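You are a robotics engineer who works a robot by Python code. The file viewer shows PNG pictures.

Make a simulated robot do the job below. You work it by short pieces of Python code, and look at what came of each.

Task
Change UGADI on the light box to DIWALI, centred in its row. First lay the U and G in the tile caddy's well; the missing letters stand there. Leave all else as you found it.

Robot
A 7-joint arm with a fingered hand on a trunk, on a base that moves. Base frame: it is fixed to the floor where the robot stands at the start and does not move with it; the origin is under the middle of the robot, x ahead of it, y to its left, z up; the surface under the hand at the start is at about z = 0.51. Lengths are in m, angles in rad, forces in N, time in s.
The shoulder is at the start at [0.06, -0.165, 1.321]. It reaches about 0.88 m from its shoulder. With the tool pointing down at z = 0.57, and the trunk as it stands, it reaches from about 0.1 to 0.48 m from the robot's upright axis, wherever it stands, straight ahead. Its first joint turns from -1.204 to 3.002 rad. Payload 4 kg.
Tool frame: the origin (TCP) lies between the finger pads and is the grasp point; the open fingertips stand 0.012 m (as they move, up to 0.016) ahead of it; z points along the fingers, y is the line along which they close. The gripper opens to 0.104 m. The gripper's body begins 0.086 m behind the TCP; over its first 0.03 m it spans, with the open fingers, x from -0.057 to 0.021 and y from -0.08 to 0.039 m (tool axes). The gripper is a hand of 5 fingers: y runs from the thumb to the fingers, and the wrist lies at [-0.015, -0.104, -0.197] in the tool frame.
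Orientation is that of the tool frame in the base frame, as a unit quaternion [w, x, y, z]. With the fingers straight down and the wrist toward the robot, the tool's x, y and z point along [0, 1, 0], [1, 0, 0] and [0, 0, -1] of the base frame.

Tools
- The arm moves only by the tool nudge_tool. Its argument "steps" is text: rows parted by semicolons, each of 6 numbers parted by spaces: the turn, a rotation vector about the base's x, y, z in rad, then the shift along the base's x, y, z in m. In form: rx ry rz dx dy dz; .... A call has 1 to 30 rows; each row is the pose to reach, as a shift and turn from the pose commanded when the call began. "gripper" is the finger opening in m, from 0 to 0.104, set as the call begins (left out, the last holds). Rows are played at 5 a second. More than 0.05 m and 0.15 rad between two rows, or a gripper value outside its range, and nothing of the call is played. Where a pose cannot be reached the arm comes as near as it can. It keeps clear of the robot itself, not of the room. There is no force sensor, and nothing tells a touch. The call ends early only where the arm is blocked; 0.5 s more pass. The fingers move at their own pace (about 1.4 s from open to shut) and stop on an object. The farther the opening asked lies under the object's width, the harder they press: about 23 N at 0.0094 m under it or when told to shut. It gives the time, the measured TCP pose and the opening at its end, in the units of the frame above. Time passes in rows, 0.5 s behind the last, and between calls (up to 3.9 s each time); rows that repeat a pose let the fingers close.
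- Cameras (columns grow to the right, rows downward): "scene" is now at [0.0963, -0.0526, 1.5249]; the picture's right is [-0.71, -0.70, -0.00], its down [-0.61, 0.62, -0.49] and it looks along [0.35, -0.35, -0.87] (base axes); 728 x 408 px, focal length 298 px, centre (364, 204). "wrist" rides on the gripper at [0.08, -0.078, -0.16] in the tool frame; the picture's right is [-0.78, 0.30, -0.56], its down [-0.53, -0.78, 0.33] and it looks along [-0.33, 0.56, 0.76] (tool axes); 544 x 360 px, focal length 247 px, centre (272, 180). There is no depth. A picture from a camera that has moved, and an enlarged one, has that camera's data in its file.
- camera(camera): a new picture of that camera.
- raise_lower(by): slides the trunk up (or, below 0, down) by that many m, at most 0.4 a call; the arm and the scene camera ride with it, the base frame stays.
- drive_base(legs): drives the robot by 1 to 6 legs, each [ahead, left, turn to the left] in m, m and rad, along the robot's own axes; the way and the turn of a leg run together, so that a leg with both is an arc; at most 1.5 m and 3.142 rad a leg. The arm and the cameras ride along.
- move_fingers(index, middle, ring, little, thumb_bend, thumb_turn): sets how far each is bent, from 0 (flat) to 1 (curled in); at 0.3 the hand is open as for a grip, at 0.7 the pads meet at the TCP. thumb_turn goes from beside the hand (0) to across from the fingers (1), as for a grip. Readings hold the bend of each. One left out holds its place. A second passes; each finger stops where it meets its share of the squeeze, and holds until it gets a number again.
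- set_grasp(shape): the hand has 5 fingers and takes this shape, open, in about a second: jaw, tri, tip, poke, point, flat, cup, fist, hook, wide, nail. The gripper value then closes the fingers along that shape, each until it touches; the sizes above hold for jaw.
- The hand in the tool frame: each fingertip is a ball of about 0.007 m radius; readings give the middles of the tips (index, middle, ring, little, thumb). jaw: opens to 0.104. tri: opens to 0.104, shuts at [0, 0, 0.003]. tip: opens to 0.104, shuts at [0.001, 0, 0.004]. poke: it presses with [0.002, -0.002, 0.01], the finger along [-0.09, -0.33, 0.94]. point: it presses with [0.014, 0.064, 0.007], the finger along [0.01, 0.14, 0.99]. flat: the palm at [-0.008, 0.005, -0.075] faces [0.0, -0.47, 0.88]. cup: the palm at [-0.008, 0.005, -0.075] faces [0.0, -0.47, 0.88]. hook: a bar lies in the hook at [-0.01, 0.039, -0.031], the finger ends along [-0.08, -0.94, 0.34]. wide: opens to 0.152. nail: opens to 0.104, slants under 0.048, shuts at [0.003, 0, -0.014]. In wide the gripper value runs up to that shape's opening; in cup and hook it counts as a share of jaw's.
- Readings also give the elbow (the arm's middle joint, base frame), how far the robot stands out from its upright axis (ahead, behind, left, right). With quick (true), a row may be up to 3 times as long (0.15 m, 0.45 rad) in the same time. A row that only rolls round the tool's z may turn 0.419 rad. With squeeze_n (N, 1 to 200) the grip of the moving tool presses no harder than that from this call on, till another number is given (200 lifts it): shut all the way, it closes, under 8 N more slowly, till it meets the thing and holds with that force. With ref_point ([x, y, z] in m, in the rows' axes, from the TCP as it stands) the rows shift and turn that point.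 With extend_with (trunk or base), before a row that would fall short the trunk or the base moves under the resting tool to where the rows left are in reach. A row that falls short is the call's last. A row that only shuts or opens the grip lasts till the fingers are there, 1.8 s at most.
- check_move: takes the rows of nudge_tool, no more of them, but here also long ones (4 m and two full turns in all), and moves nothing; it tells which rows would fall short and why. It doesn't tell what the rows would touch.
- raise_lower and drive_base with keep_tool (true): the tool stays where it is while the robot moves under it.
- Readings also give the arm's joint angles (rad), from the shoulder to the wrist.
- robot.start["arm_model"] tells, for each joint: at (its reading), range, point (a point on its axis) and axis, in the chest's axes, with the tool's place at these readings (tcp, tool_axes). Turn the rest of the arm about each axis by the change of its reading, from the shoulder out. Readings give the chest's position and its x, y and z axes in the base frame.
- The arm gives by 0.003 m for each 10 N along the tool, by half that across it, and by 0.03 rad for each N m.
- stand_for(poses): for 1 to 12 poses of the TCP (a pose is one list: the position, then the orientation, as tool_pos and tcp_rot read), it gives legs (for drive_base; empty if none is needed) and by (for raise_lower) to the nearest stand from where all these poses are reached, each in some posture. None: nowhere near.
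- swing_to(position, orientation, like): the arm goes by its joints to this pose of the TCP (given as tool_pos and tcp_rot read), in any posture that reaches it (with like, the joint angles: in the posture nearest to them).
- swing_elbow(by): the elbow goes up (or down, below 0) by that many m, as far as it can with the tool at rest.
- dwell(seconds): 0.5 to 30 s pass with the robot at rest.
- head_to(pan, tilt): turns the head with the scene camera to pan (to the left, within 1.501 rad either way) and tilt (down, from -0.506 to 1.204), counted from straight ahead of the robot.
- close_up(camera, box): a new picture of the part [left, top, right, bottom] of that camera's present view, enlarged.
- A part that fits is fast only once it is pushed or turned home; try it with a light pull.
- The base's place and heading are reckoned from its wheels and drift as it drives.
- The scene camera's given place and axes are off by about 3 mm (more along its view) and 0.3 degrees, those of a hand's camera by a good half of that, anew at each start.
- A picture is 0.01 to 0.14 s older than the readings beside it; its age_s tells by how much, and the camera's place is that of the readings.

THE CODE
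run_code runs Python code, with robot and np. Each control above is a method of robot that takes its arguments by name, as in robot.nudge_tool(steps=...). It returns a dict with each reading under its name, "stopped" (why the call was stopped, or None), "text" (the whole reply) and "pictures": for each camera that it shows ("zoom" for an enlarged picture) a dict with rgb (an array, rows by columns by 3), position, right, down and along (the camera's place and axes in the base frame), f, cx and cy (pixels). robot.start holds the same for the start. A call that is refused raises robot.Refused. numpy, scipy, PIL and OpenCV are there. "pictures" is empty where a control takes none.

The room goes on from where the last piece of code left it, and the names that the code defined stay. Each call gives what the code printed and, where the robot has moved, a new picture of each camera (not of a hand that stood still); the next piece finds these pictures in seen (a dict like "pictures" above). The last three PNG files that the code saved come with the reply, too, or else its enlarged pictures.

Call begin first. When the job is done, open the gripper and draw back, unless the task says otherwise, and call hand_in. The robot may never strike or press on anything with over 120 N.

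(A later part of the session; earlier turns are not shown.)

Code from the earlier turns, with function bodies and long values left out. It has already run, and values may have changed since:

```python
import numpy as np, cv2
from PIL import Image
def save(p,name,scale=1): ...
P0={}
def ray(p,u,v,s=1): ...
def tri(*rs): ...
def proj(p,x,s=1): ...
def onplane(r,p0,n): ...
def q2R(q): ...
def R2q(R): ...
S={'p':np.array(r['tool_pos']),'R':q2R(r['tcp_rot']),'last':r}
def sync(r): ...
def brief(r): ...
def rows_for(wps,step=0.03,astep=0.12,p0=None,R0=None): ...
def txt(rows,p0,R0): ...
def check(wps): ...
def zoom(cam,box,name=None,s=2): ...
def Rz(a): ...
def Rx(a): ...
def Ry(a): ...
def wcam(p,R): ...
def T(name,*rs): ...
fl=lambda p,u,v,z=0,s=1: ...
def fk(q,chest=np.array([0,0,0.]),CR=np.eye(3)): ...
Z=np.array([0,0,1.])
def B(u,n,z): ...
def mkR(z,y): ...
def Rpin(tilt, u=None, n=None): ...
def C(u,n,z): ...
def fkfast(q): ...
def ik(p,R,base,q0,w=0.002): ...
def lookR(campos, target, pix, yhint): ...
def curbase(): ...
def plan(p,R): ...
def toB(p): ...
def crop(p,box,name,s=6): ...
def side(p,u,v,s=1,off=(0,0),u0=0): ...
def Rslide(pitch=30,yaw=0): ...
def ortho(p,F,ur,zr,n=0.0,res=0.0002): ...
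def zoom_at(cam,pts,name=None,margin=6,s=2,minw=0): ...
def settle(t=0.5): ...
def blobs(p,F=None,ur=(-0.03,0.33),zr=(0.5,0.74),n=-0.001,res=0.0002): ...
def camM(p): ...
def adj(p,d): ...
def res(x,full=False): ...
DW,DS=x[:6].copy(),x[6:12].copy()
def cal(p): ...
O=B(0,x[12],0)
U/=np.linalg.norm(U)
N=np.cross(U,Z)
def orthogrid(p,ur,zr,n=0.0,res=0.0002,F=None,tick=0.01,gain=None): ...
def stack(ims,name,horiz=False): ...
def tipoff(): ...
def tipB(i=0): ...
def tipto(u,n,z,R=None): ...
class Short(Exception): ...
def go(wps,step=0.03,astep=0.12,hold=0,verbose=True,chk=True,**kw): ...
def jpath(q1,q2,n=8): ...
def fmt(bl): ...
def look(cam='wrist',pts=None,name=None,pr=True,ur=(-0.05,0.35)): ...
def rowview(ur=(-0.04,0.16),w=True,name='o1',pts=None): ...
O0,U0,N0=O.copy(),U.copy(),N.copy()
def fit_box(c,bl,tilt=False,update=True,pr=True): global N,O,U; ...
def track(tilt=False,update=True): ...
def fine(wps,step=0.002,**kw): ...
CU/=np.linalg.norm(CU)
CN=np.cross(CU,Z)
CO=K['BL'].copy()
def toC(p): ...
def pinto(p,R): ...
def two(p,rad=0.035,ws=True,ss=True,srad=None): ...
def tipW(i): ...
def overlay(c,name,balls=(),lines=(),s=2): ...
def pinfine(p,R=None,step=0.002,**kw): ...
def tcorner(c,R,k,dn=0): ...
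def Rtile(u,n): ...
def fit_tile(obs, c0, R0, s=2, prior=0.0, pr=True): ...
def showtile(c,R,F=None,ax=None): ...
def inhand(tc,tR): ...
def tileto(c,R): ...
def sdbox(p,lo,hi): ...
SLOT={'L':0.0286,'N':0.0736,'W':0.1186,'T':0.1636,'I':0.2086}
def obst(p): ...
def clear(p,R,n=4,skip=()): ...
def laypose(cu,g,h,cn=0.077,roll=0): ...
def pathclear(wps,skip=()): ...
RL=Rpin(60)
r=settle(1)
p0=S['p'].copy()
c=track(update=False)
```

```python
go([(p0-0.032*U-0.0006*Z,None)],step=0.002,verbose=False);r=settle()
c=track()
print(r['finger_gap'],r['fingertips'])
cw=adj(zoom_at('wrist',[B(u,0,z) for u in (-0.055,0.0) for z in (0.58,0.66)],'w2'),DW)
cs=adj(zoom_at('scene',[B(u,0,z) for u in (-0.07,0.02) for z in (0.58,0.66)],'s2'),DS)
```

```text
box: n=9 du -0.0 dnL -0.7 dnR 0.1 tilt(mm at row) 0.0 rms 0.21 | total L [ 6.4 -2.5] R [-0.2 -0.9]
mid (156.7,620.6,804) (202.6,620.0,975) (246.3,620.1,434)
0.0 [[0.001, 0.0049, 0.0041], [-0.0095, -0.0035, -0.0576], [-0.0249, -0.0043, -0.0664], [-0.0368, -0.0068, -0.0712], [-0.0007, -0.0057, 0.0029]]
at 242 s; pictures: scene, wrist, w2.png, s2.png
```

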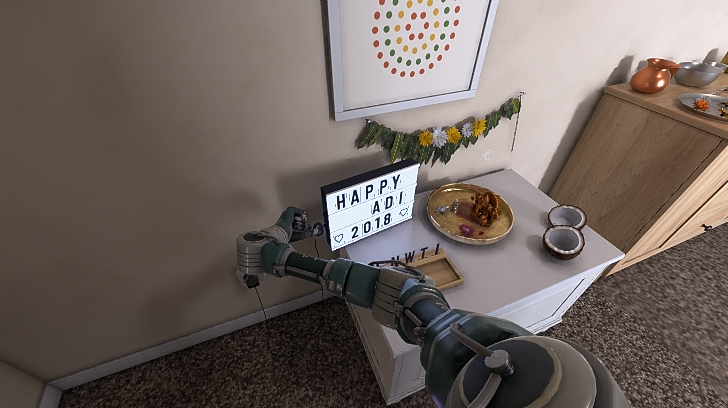

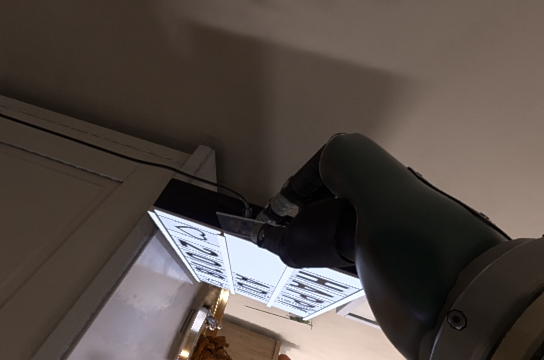

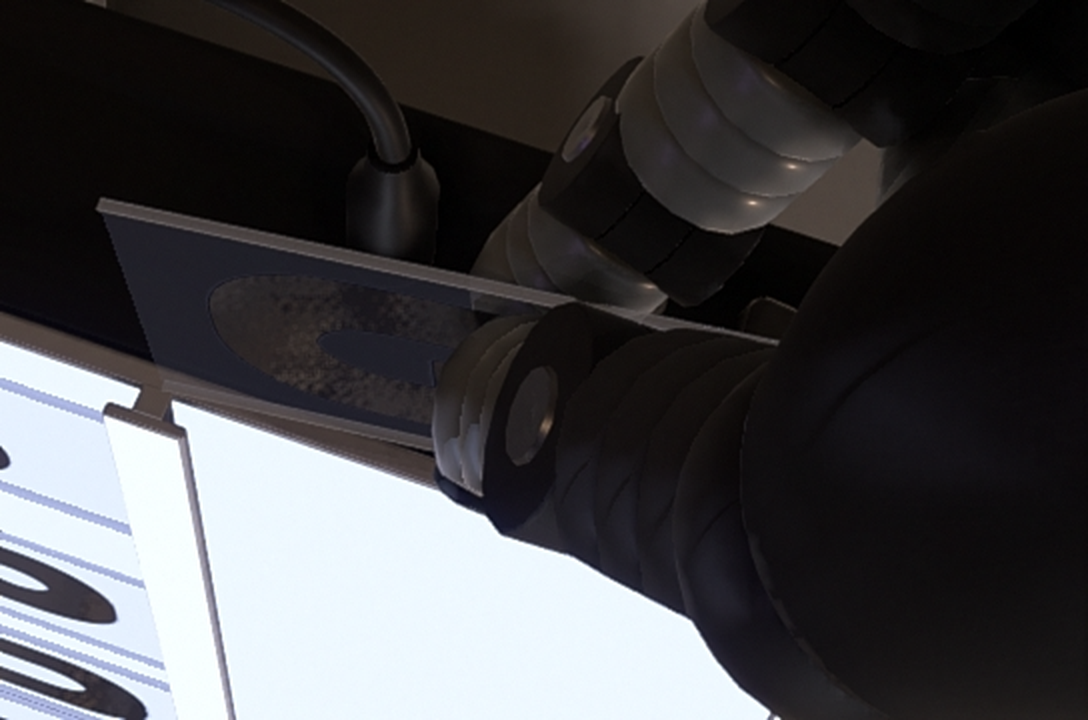

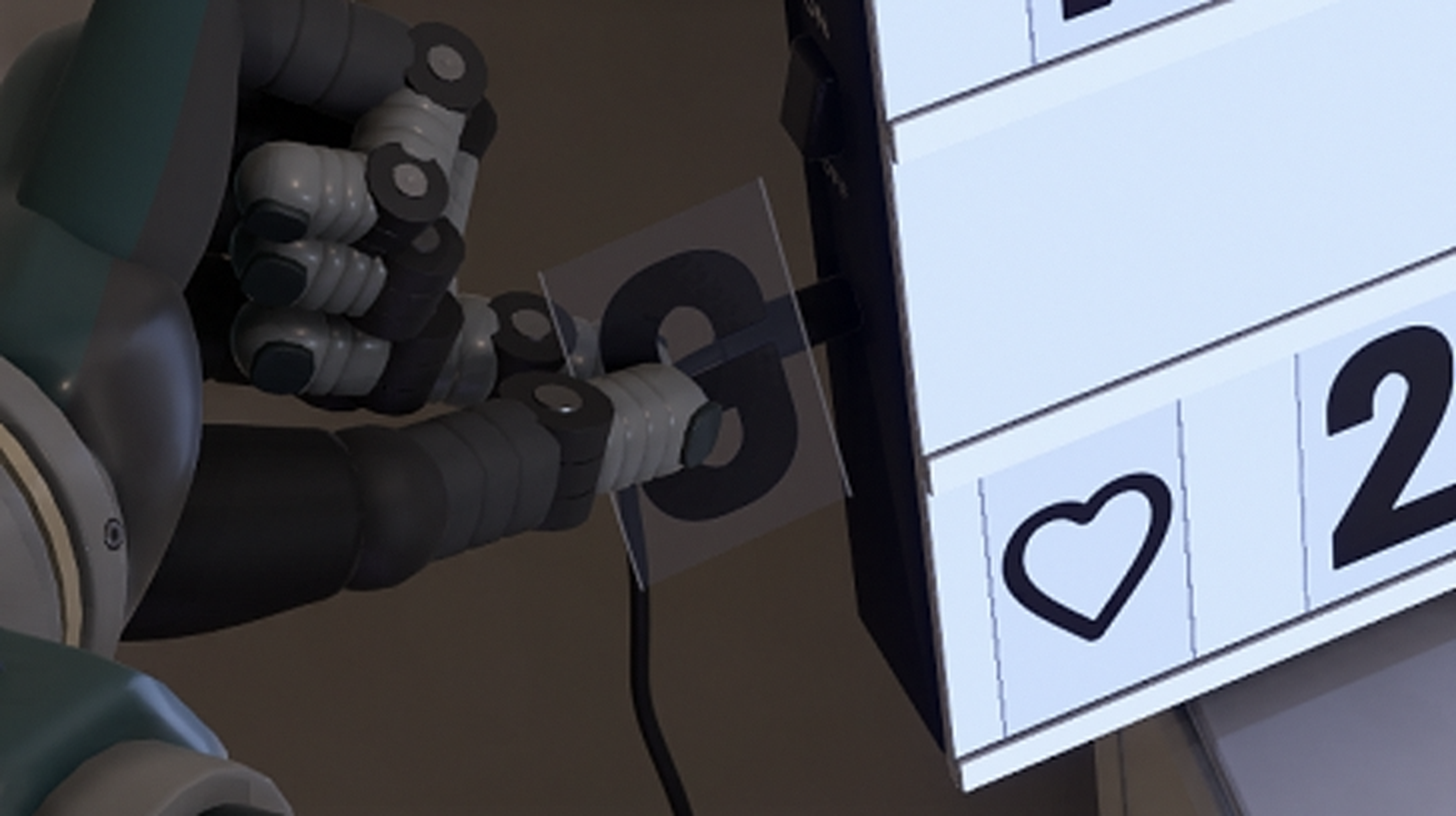

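```python
tc,tR=fit_tile([(cs,'TL',(540,273)),(cs,'TR',(761,178)),(cs,'BR',(851,496)),(cs,'BL',(643,591)),(cw,'BL',(100,205)),(cw,'BR',(164,386)),(cw,('TL','BL'),(776,343))],B(-0.035,0,0.62),Rtile(U,N))
showtile(tc,tR);inhand(tc,tR)
lp,lR=tileto(*laypose(0.115,52,0.0005,roll=-5));print(clear(lp,lR));plan(lp,lR)
wps=[(B(-0.08,0.03,0.65),None),(B(-0.05,0.13,0.68),None),(lp+[0,0,0.12],lR),(lp+[0,0,0.03],lR)]
if pathclear(wps)>8:
    r=go(wps,step=0.02,astep=0.1);settle()
    cw,cs=two(S['p']+S['R']@S['hc'],0.04,srad=0.06)
    tc,tR=S['p']+S['R']@S['hc'],S['R']@S['hR']
    L=[[tcorner(tc,tR,k) for k in ('TL','TR','BR','BL','TL')]]
    overlay(cw,'w1',lines=L);overlay(cs,'s1',lines=L)
```

```text
fit res [-0.   -0.2  -0.3   0.01 -0.03  0.11  0.14 -0.26 -0.1  -0.09 -0.18 -0.01
  0.27]
  TL [-52.1  -2.6 651.7]  TR [-18.3  -1.9 654.9]  BR [-12.    3.4 588.4]  BL [-45.9   2.7 585.2]
  rot about u,n,z deg [-4.48  5.41 -1.4 ]
in hand [-0.0021 -0.0013  0.0137] 
 [[-0.58    0.0511 -0.813 ]
 [-0.0237  0.9966  0.0795]
 [ 0.8143  0.0654 -0.5768]]
[(7.4, 'rPIP', 'front'), (12.7, 'mPIP', 'front'), (13.5, 'iTip', 'floor'), (15.8, 'lPIP', 'front')]
ik [ 0.12  0.02  1.1   1.8   0.06 -1.52  1.24] 0.0 elb [ 0.113 -0.187  0.662] wr [ 0.248 -0.468  0.737]
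path clear (37.4, 'rPIP', 'front')
t 251.5 pos [0.3444, -0.5048, 0.5703] q [-0.236, 0.878, -0.299, 0.29] gap 0.0 J [0.267, -0.028, 1.197, 1.881, -0.068, -1.623, 1.112] elb [0.1564, -0.1746, 0.6707] stop None
  errB [0.8441 0.7936 1.6218] aerr 0.0037
at 252 s; pictures: scene, wrist, w1.png, s1.png
```

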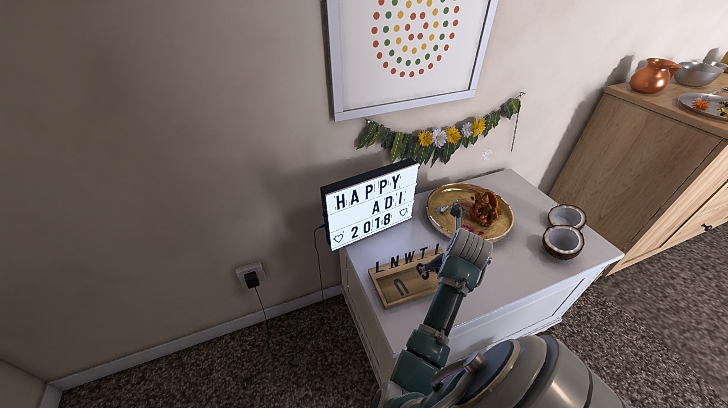

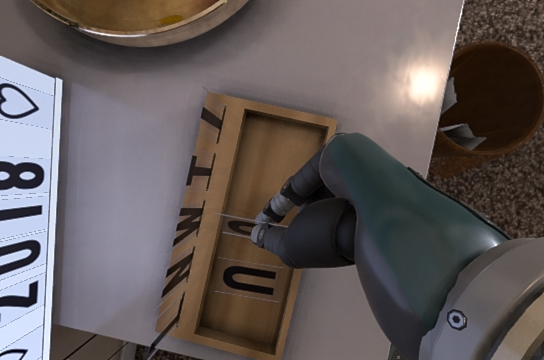

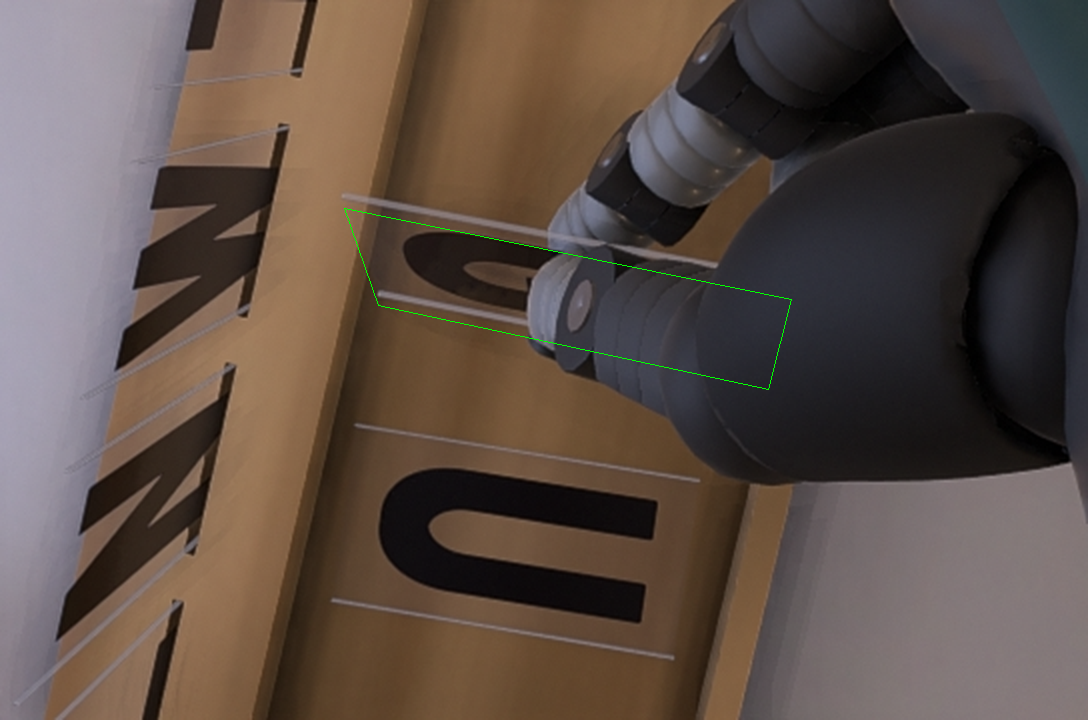

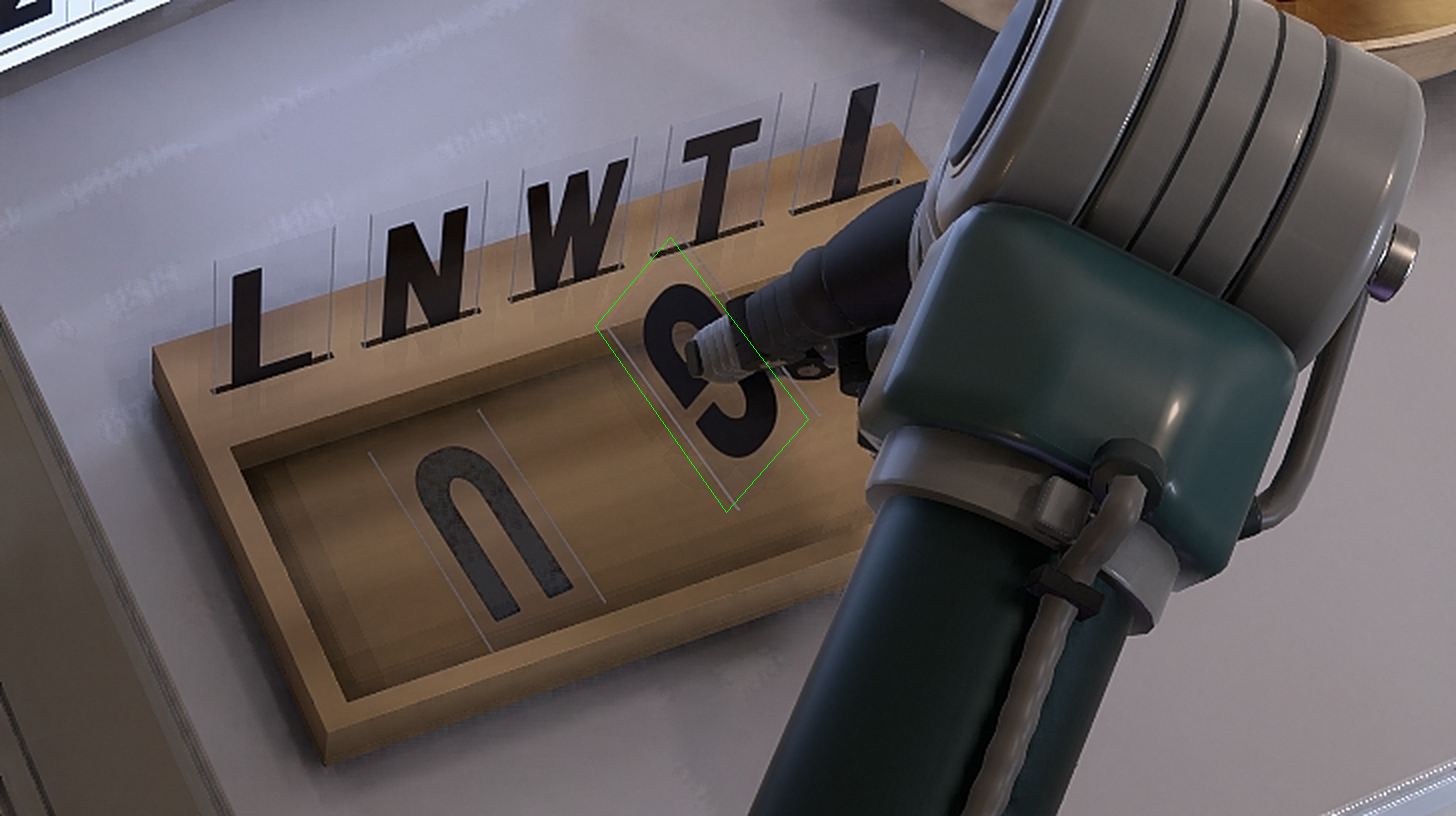

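```python
go([(lp+[0,0,0.008],lR)],step=0.006,verbose=False)
go([(lp,lR)],step=0.002);settle()
go([(S['p'],None)],gripper=0.008,hold=4,verbose=False);r=settle();print(r['finger_gap'])
cs,=two(C(0.12,0.077,0.52),0.06,ws=False);save(cs,'s0.png',2)
p0=S['p'].copy()
go([(p0+0.012*CU+0.002*Z,None),(p0+0.03*CU+0.008*Z,None)],step=0.002,verbose=False)
go([(p0+0.04*CU+0.10*Z,None)],step=0.015,verbose=False);r=settle()
cw,cs=two(C(0.12,0.06,0.53),0.06,srad=0.07)
```

```text
t 254.3 pos [0.345, -0.5043, 0.5383] q [-0.236, 0.878, -0.299, 0.29] gap 0.0 J [0.204, -0.028, 1.171, 1.812, -0.019, -1.531, 1.155] elb [0.1357, -0.1739, 0.6672] stop None
  errB [ 0.2162  0.3291 -0.3782] aerr 0.0037
0.0105
at 263 s; pictures: scene, wrist, s0.png, w1.png, s1.png
```

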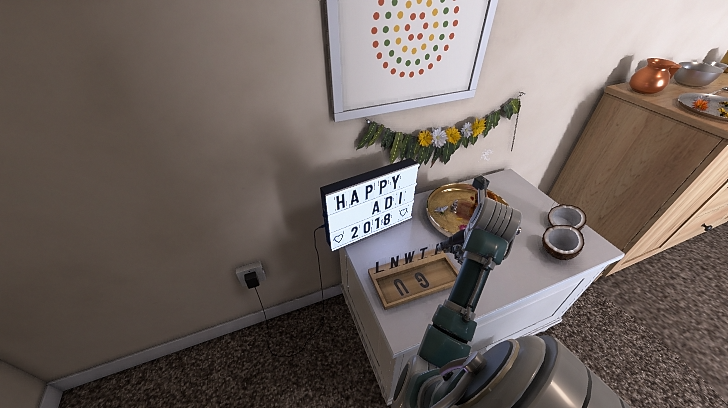

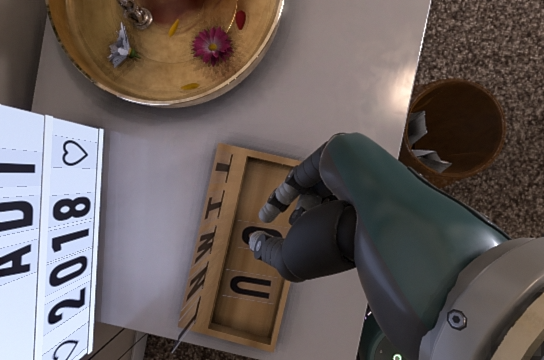

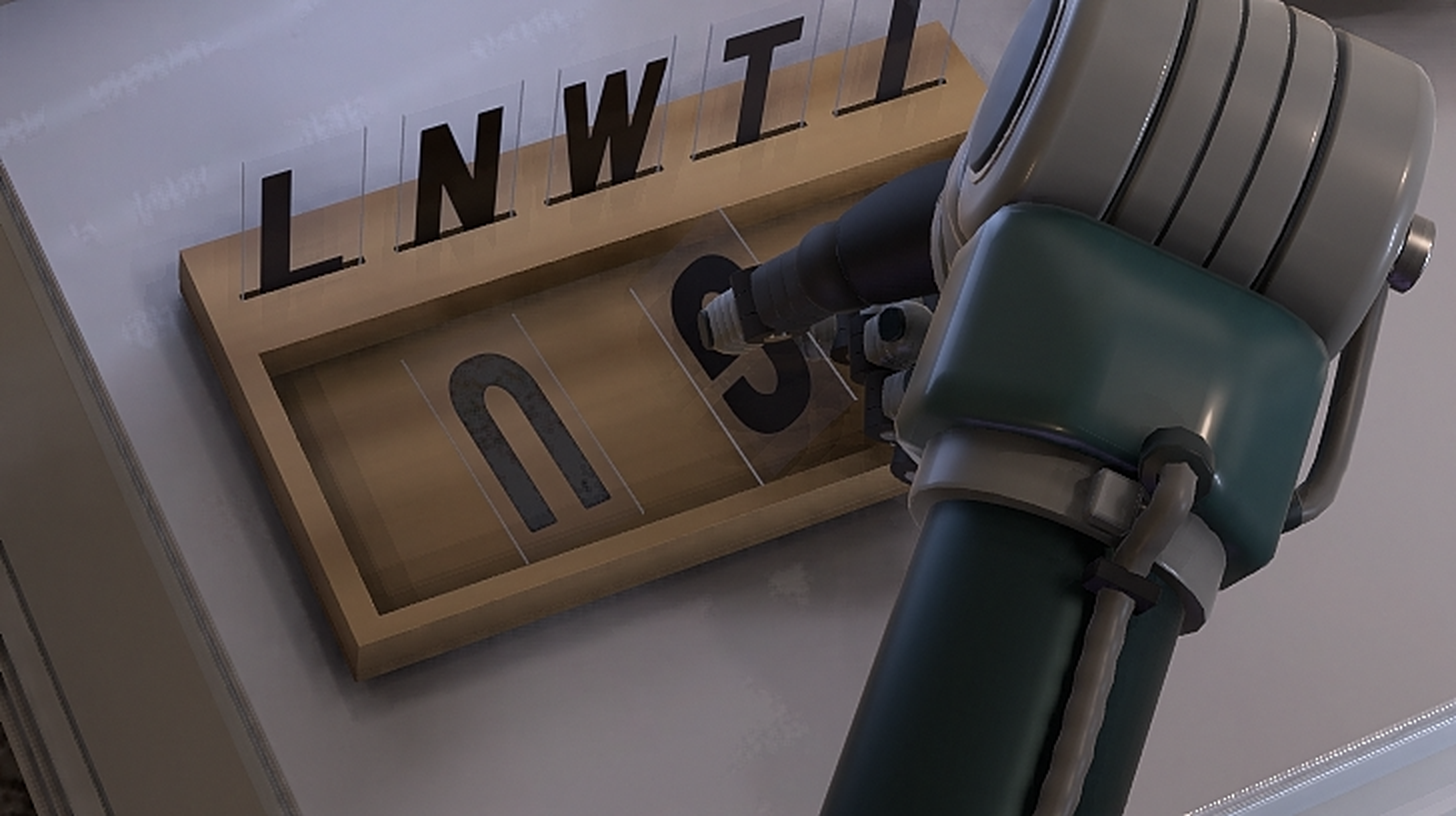

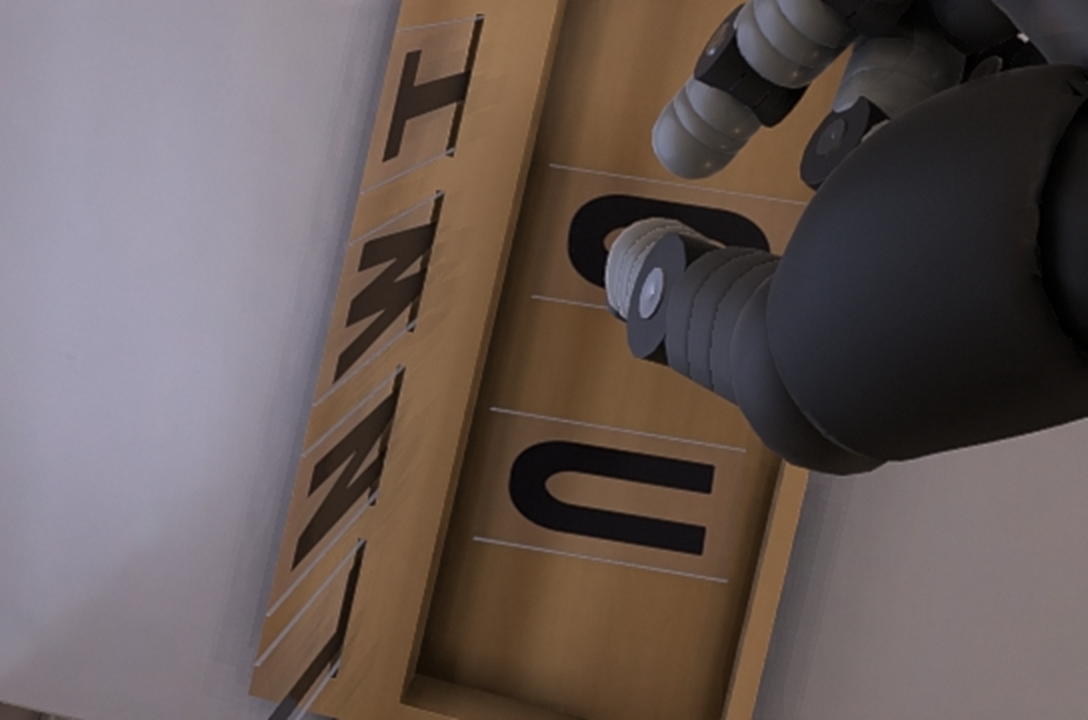

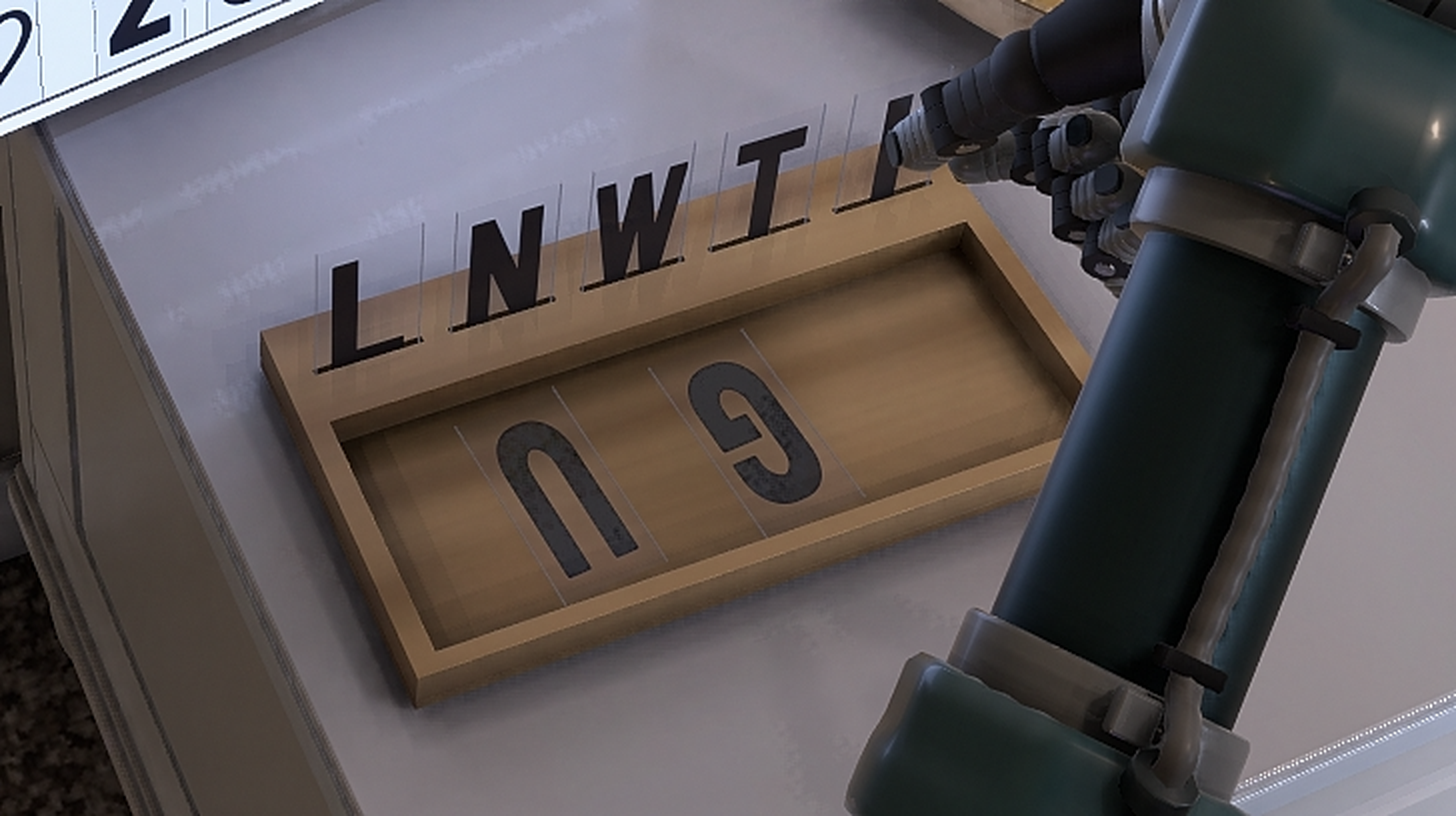

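```python
pw=adj(seen['wrist'],DW);pa=adj(P0['wA'],DW)
binc=T('bin top centre',ray(pw,456,129),ray(pa,321,327))
for px in [(504,127),(456,80),(456,178)]: print(onplane(ray(pw,*px),binc,Z)-binc)
print('table FL',toC([0.2686,-0.3008,0.5]),'robot',toC([0,0,0]),'bin',toC(binc))
print('table front edge',[toC(onplane(ray(pw,*px),[0,0,0.5076],Z)) for px in [(431,5),(405,150),(366,310)]])
print('plate',[onplane(ray(pw,*px),[0,0,0.535],Z) for px in [(48,5),(160,106),(284,10)]])
RSn=Rslide(28,0)
P2={'rightA':pinto(B(0.35,0,0.647),Rpin(-18)),'rightB':pinto(B(0.31,0,0.647),Rpin(-18)),'cadI':pinto(C(0.22,0.019,0.576),Rpin(-18,CU,CN)),'cadL':pinto(C(0.04,0.019,0.576),Rpin(-18,CU,CN)),'cadLup':pinto(C(0.04,0.019,0.66),Rpin(-18,CU,CN)),
 'slideR':tipto(0.32,0.005,0.615),'slideL':tipto(0.02,0.005,0.615),'slideOff':tipto(0.1,0.1,0.66),'left':pinto(B(-0.01,0,0.635),Rpin(60)),'leftOff':pinto(B(-0.08,0.03,0.66),Rpin(60)),'slotW':pinto(C(0.107,0.019,0.575),Rpin(60,CU,CN))}
qn=np.array([0.1,0.4,0.1,1.6,0,-1.3,0.5])
for base in [(0,-0.12,0.0,1.0),(0.02,-0.16,0.0,1.0),(0.0,-0.19,-0.2,1.0)]:
    print(base,toC([base[0],base[1],0]).round(3),np.linalg.norm(binc[:2]-base[:2]).round(3))
    for k,(p,R) in P2.items():
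        q_=qn.copy()
        if 'slide' in k: q_[6]=2.3;q_[4]=-0.6
        q,e,pts=ik(p,R,base,q_); print('  ',k,q.round(2),round(e,4),'elb',pts[3].round(2))
```

```text
bin top centre [-0.0485 -0.6118  0.2994] [0.0006, 0.0006]
[-0.0928  0.0129  0.    ]
[-0.0163 -0.0981  0.    ]
[0.015  0.0987 0.    ]
table FL [-0.0234  0.2323  0.5   ] robot [-0.1953  0.597   0.    ] bin [0.3868 0.4027 0.2994]
table front edge [array([0.4608, 0.2135, 0.5076]), array([0.2811, 0.2255, 0.5076]), array([0.0723, 0.2268, 0.5076])]
plate [array([ 0.5601, -0.8343,  0.535 ]), array([ 0.443 , -0.6863,  0.535 ]), array([ 0.2773, -0.7677,  0.535 ])]
(0, -0.12, 0.0, 1.0) [-0.085  0.55   0.   ] 0.494
   rightA [ 0.62  0.77  0.57  0.73  0.79 -1.32 -0.6 ] 0.0001 elb [ 0.21 -0.53  0.82]
   rightB [ 0.51  0.71  0.55  0.94  0.81 -1.34 -0.46] 0.0001 elb [ 0.2  -0.51  0.79]
   cadI [-0.22  0.42  0.81  1.69  0.91 -1.26 -0.19] 0.0 elb [ 0.01 -0.43  0.7 ]
   cadL [-0.22  0.38  0.36  1.97  0.56 -1.15  0.33] 0.0 elb [ 0.01 -0.41  0.69]
   cadLup [-0.13  0.4   0.45  2.13  0.59 -1.43  0.38] 0.0 elb [ 0.04 -0.42  0.69]
   slideR [-0.03  0.47  0.14  1.54 -0.58 -0.87  2.47] 0.0 elb [ 0.07 -0.44  0.7 ]
   slideL [ 0.21  0.06 -0.32  1.48 -1.02 -1.31  2.62] 0.0 elb [ 0.15 -0.3   0.67]
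   slideOff [-0.11  0.2  -0.23  1.98 -0.93 -1.37  2.46] 0.0 elb [ 0.04 -0.34  0.67]
   left [ 0.59  0.16 -0.55  1.25 -0.74 -1.6   0.22] 0.0 elb [ 0.26 -0.33  0.73]
   leftOff [ 0.62  0.05 -0.63  1.28 -0.79 -1.75  0.2 ] 0.0 elb [ 0.27 -0.29  0.73]
   slotW [ 0.02  0.47 -0.35  1.77 -0.71 -1.67  0.33] 0.0 elb [ 0.09 -0.43  0.7 ]
(0.02, -0.16, 0.0, 1.0) [-0.056  0.516  0.   ] 0.457
   rightA [ 0.39  0.7   0.61  1.07  0.85 -1.38 -0.43] 0.0 elb [ 0.19 -0.55  0.77]
   rightB [ 0.33  0.65  0.57  1.22  0.84 -1.38 -0.32] 0.0 elb [ 0.18 -0.54  0.76]
   cadI [-0.33  0.36  0.79  1.84  0.9  -1.23 -0.11] 0.0 elb [-0.01 -0.45  0.7 ]
   cadL [-0.3   0.33  0.3   2.08  0.47 -1.15  0.42] 0.0 elb [ 0.   -0.44  0.69]
   cadLup [-0.19  0.35  0.39  2.25  0.52 -1.44  0.45] 0.0 elb [ 0.04 -0.45  0.69]
   slideR [-0.11  0.42  0.12  1.67 -0.63 -0.94  2.49] 0.0 elb [ 0.07 -0.46  0.69]
   slideL [ 0.18  0.01 -0.38  1.51 -1.07 -1.38  2.64] 0.0 elb [ 0.16 -0.32  0.67]
   slideOff [-0.14  0.15 -0.32  2.02 -1.02 -1.43  2.49] 0.0 elb [ 0.05 -0.37  0.66]
   left [ 0.56  0.12 -0.59  1.3  -0.78 -1.68  0.23] 0.0 elb [ 0.27 -0.35  0.72]
   leftOff [ 0.6  -0.01 -0.67  1.3  -0.83 -1.82  0.22] 0.0 elb [ 0.28 -0.31  0.73]
   slotW [-0.01  0.42 -0.41  1.83 -0.78 -1.75  0.34] 0.0 elb [ 0.1  -0.45  0.69]
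(0.0, -0.19, -0.2, 1.0) [-0.02   0.523  0.   ] 0.425
   rightA [ 0.62  0.52  0.32  1.05  0.74 -1.35 -0.37] 0.0 elb [ 0.17 -0.57  0.77]
   rightB [ 0.57  0.48  0.28  1.18  0.73 -1.35 -0.27] 0.0 elb [ 0.17 -0.55  0.76]
   cadI [-0.17  0.43  0.4   1.86  0.77 -1.18  0.05] 0.0 elb [-0.04 -0.5   0.7 ]
   cadL [-0.06  0.27 -0.02  2.    0.32 -1.21  0.44] 0.0 elb [ 0.01 -0.45  0.67]
   cadLup [ 0.05  0.28  0.02  2.16  0.36 -1.48  0.49] 0.0 elb [ 0.04 -0.46  0.68]
   slideR [ 0.12  0.29 -0.14  1.56 -0.73 -0.96  2.45] 0.0 elb [ 0.07 -0.46  0.68]
   slideL [ 0.31 -0.17 -0.54  1.26 -1.14 -1.34  2.69] 0.0 elb [ 0.16 -0.32  0.69]
   slideOff [ 0.01  0.01 -0.53  1.84 -1.09 -1.41  2.47] 0.0 elb [ 0.05 -0.36  0.66]
   left [ 0.71 -0.17 -0.72  0.95 -0.82 -1.59  0.31] 0.0 elb [ 0.26 -0.34  0.76]
   leftOff [ 0.73 -0.3  -0.78  0.92 -0.84 -1.71  0.32] 0.0 elb [ 0.27 -0.29  0.77]
   slotW [ 0.18  0.22 -0.62  1.66 -0.88 -1.71  0.28] 0.0 elb [ 0.09 -0.44  0.68]
at 263 s; pictures: none, as the robot has not moved
```

```python
IDOL=np.array([0.385,-0.87,0]);PLATE=np.array([0.415,-0.83,0])
c=track()
wps=[(C(0.10,0.09,0.70),None),(C(-0.02,0.06,0.72),Rpin(-18,CU,CN))]
pathclear(wps);go(wps)
r=robot.drive_base(legs=[[-0.008,-0.135,0.0]]);print(r['text']);sync(r)
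r=robot.head_to(pan=-0.68,tilt=0.78);r=settle(1);sync(r)
```

```text
box: n=9 du 0.1 dnL 0.0 dnR -0.0 tilt(mm at row) 0.0 rms 0.20 | total L [ 6.4 -2.5] R [-0.2 -1. ]
mid (156.7,620.6,804) (202.6,620.0,975) (246.2,620.2,433)
path clear (79.2, 'iTip', 'tileT')
t 267.8 pos [0.4264, -0.3701, 0.7199] q [-0.085, 0.823, 0.547, 0.128] gap 0.0105 J [0.054, 0.346, 0.66, 2.164, 0.625, -1.723, 0.197] elb [0.0913, -0.294, 0.6824] stop None
  errB [-1.1872 -0.2531 -0.1   ] aerr 0.0068
t: 269.7
tool_pos: [0.4173, -0.506, 0.7206]
tcp_rot: [-0.086, 0.823, 0.546, 0.13]
finger_gap: 0.0105
shape: tip
bend: [0.66, 0.93, 0.95, 0.96, 0.66, 1.0]
fingertips: [[0.0014, 0.0116, 0.0039], [-0.0084, -0.0043, -0.0471], [-0.0247, -0.007, -0.0546], [-0.035, -0.0083, -0.062], [0.0001, -0.0126, 0.0029]]
joint angles: [0.054, 0.344, 0.663, 2.162, 0.627, -1.723, 0.199]
elbow: [0.0886, -0.4278, 0.6838]
trunk travel left (down, up): [-0.493, 0.417]
robot x, y, heading: [-0.0104, -0.1358, -0.001]
stands out: [0.462, 0.24, 0.24, 0.459]
chest position: [-0.0077, -0.1395, 0.9981]
chest axes: [[1.0, 0.0006, -0.0011], [-0.0006, 1.0, 0.0031], [0.0011, -0.0031, 1.0]]
head pan, tilt: [-0.75, 0.721]
at 272 s; pictures: scene, wrist, 521_zoom.png
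```

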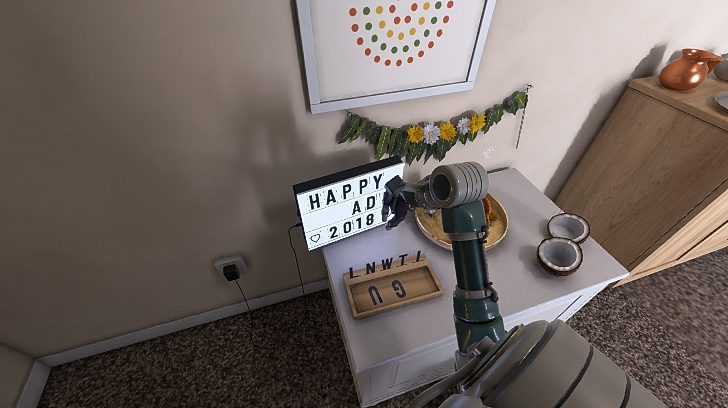

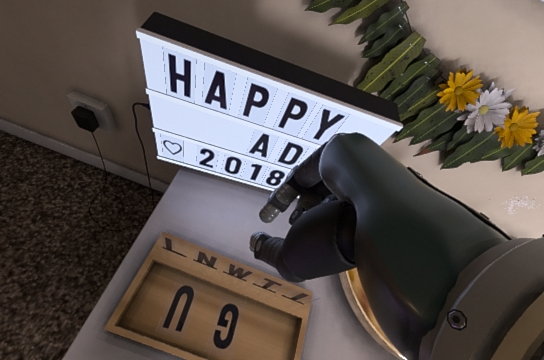

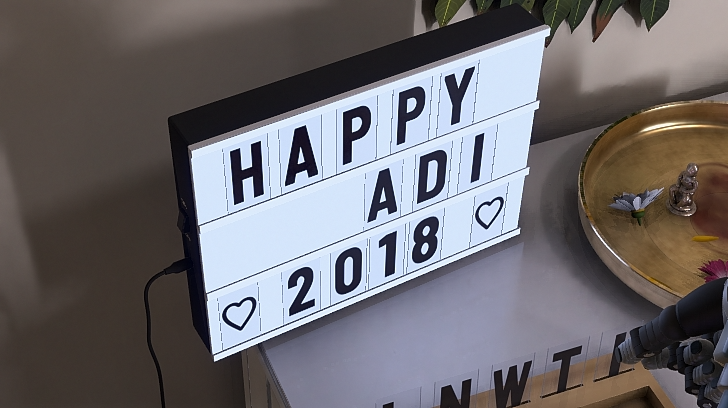

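```python
Ob,Ub,Nb=O.copy(),U.copy(),N.copy()
pts=[pinto(B(0.35,0.10,0.72),Rpin(-18)),pinto(B(0.36,0.02,0.68),Rpin(-18))]
pathclear(pts);go(pts);settle(1)
c=track();c=track()
# odometry shift: same planar move for everything else
dth=np.arctan2(np.cross(Ub,U)[2],Ub@U);Rd=Rz(dth);print('dth',dth,O-Ob)
mv=lambda p:Rd@(np.array(p)-Ob)+O
CO=mv(CO);CU=Rd@CU;CN=Rd@CN;O0=mv(O0);U0=Rd@U0;N0=Rd@N0;PLATE=mv(PLATE);IDOL=mv(IDOL)
cs=adj(zoom_at('scene',[C(u,n,z) for u in (0,0.24) for n in (0,0.125) for z in (0.52,0.56)]),DS)
L=[[C(0,0,0.5276),C(0.237,0,0.5276),C(0.237,0.1235,0.5276),C(0,0.1235,0.5276),C(0,0,0.5276)]]+[[C(u-0.0178,0.0195,0.5276),C(u+0.0178,0.0195,0.5276)] for u in SLOT.values()]
overlay(cs,'s1',lines=L)
cw,bl=look('wrist',[B(u,0,z) for u in (0.15,0.33) for z in (0.52,0.73)],'w1')
```

```text
path clear (51.1, 'iTip', 'box')
t 274.9 pos [0.507, -0.7338, 0.6801] q [-0.096, 0.776, 0.611, 0.123] gap 0.0105 J [0.476, 0.784, 0.562, 1.004, 0.871, -1.412, -0.433] elb [0.1746, -0.548, 0.7983] stop None
  errB [-1.2275 -0.3268 -2.9197] aerr 0.0024
box: n=9 du 0.2 dnL -0.2 dnR -0.3 tilt(mm at row) 0.0 rms 0.19 | total L [ 6.5 -2.8] R [ 0.1 -1.3]
mid (156.8,620.6,809) (202.7,620.1,987) (246.3,620.2,437)
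box: n=9 du 0.0 dnL -0.0 dnR 0.0 tilt(mm at row) 0.0 rms 0.20 | total L [ 6.5 -2.8] R [ 0.1 -1.3]
mid (156.8,620.6,809) (202.7,620.1,986) (246.3,620.2,436)
dth 0.0002985009805481871 [ 0.0002 -0.0003  0.    ]
w (177.5,697.0,687) (221.5,697.2,626) (159.2,620.1,718) (203.1,621.4,900) (247.1,621.6,406) (128.2,549.6,767) (166.6,551.6,482) (201.8,549.5,890)
at 276 s; pictures: scene, wrist, s1.png, w1.png
```

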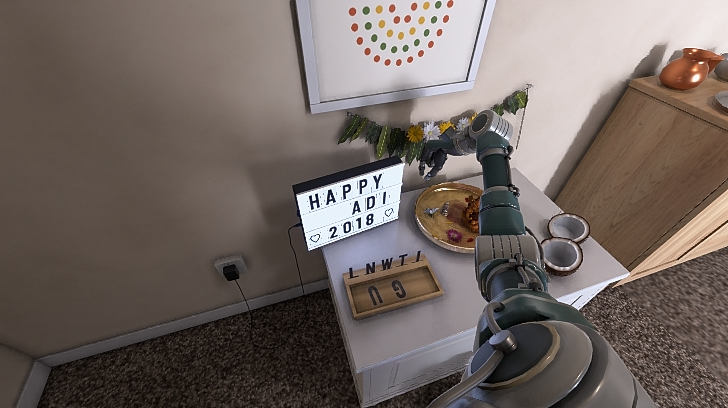

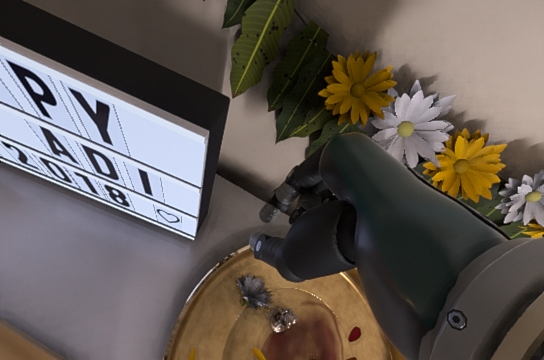

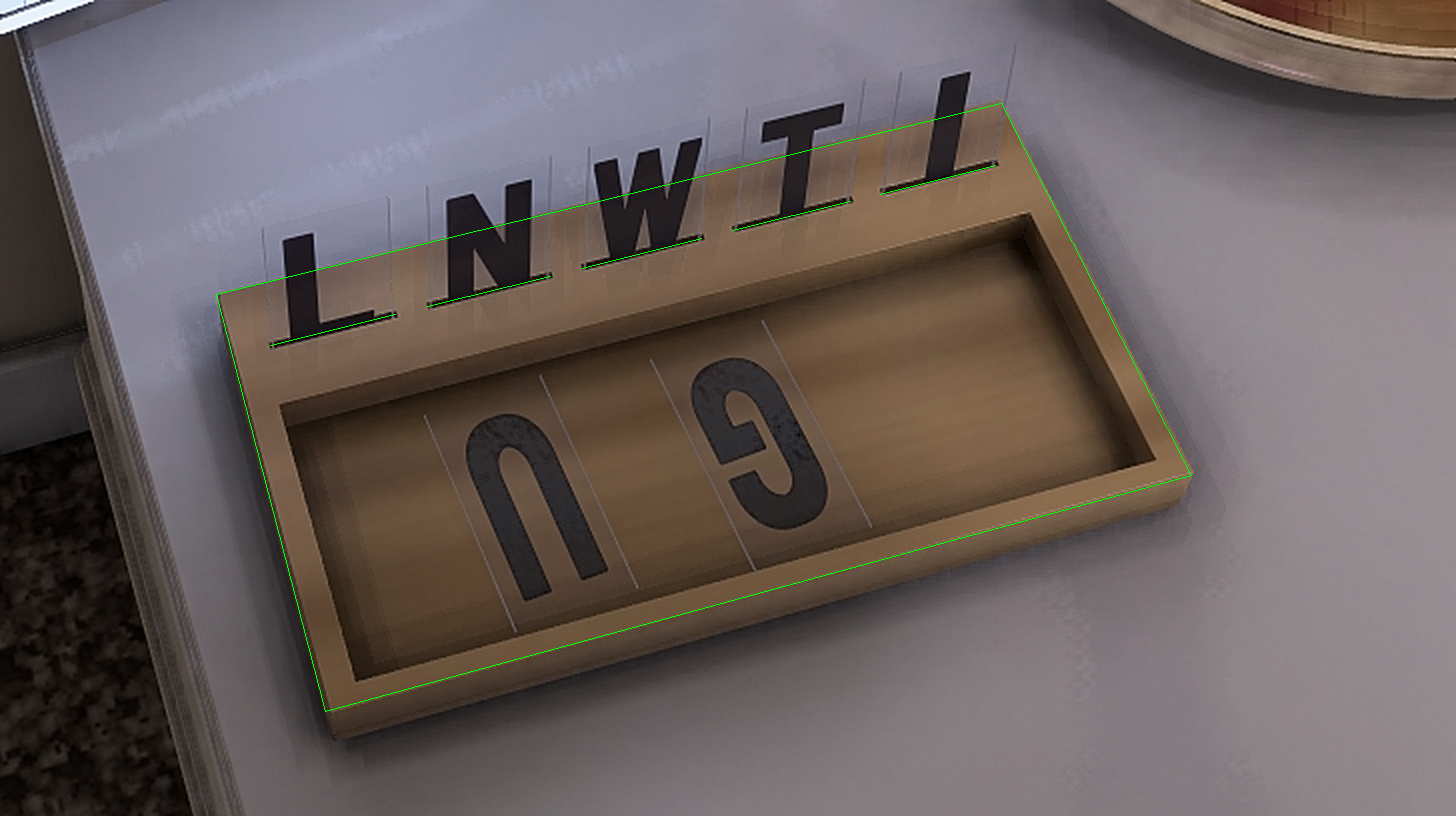

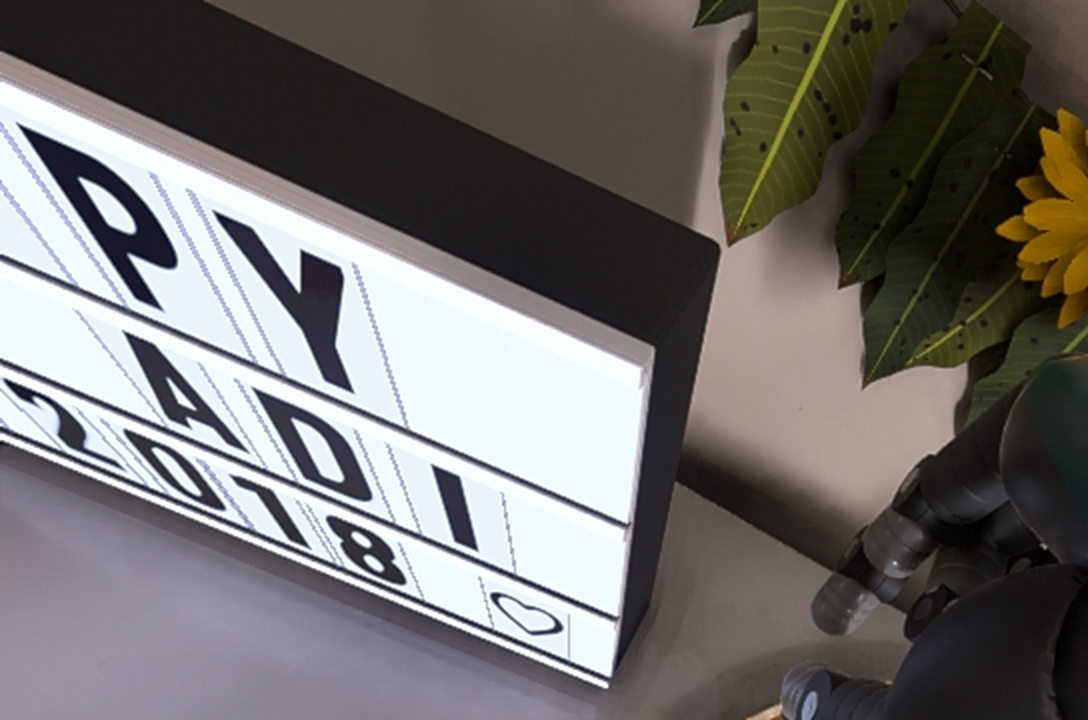

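```python
UE=0.3008
def railprof(u,z0):  # z0 = floor of the groove above this rail
    return [B(u,n/1000,z0+z/1000) for n,z in [(-1.6,0),(1.35,0),(1.35,2.85),(2.6,2.85),(2.6,-5.75),(1.35,-5.75),(1.35,-3.05),(-1.6,-3.05)]]
def raillines(u=UE): return [railprof(u,0.586),railprof(u,0.6579),[B(u,-0.0016,0.575),B(u,-0.0016,0.665)]]
cw=adj(zoom_at('wrist',[B(u,0,z) for u in (0.27,0.32) for z in (0.575,0.665)]),DW);overlay(cw,'w2',lines=raillines())
cs=adj(zoom_at('scene',[B(u,0,z) for u in (0.27,0.32) for z in (0.575,0.665)]),DS)
im=np.asarray(cs['rgb']);overlay(cs,'s2',lines=raillines(),s=4)
px=proj(cs,B(0.3,0,0.62),4);Image.open('s2.png').crop((px[0]-450,px[1]-400,px[0]+450,px[1]+400)).save('s2.png')
RP=Rpin(-18,CU,CN)
def cadpin(k,dz=0.0): return C(SLOT[k]+0.017-0.006,0.0188,0.583-0.0075+dz)
print(clear(*pinto(cadpin('W'),RP),skip=('tileW',)))
pts=[pinto(B(0.35,0.10,0.70),Rpin(-18)),pinto(cadpin('W',0.07),RP),pinto(cadpin('W',0.025),RP)]
pathclear(pts);go(pts,gripper=0.013,squeeze_n=20);r=settle(1);print(r['finger_gap'],r['fingertips'])
cw=adj(zoom_at('wrist',[C(SLOT['W']+u,0.019,z) for u in (-0.03,0.035) for z in (0.525,0.61)],'w1'),DW)
```

```text
[(6.8, 'rPIP', 'tileT'), (8.3, 'tTip', 'tileT'), (8.7, 'mPIP', 'tileT'), (10.5, 'iTip', 'tileT')]
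path clear (9.7, 'iTip', 'tileW')
t 278.9 pos [0.4046, -0.5285, 0.6022] q [-0.086, 0.823, 0.547, 0.129] gap 0.0151 J [-0.108, 0.222, 0.693, 1.963, 0.623, -1.393, -0.021] elb [0.0317, -0.3877, 0.6686] stop None
  errB [ 1.068   1.3579 -1.3197] aerr 0.0046
0.0151 [[0.0013, 0.0143, 0.004], [-0.0084, -0.0043, -0.0471], [-0.0247, -0.007, -0.0546], [-0.035, -0.0083, -0.062], [0.0002, -0.0148, 0.0032]]
at 280 s; pictures: scene, wrist, w2.png, s2.png, w1.png
```

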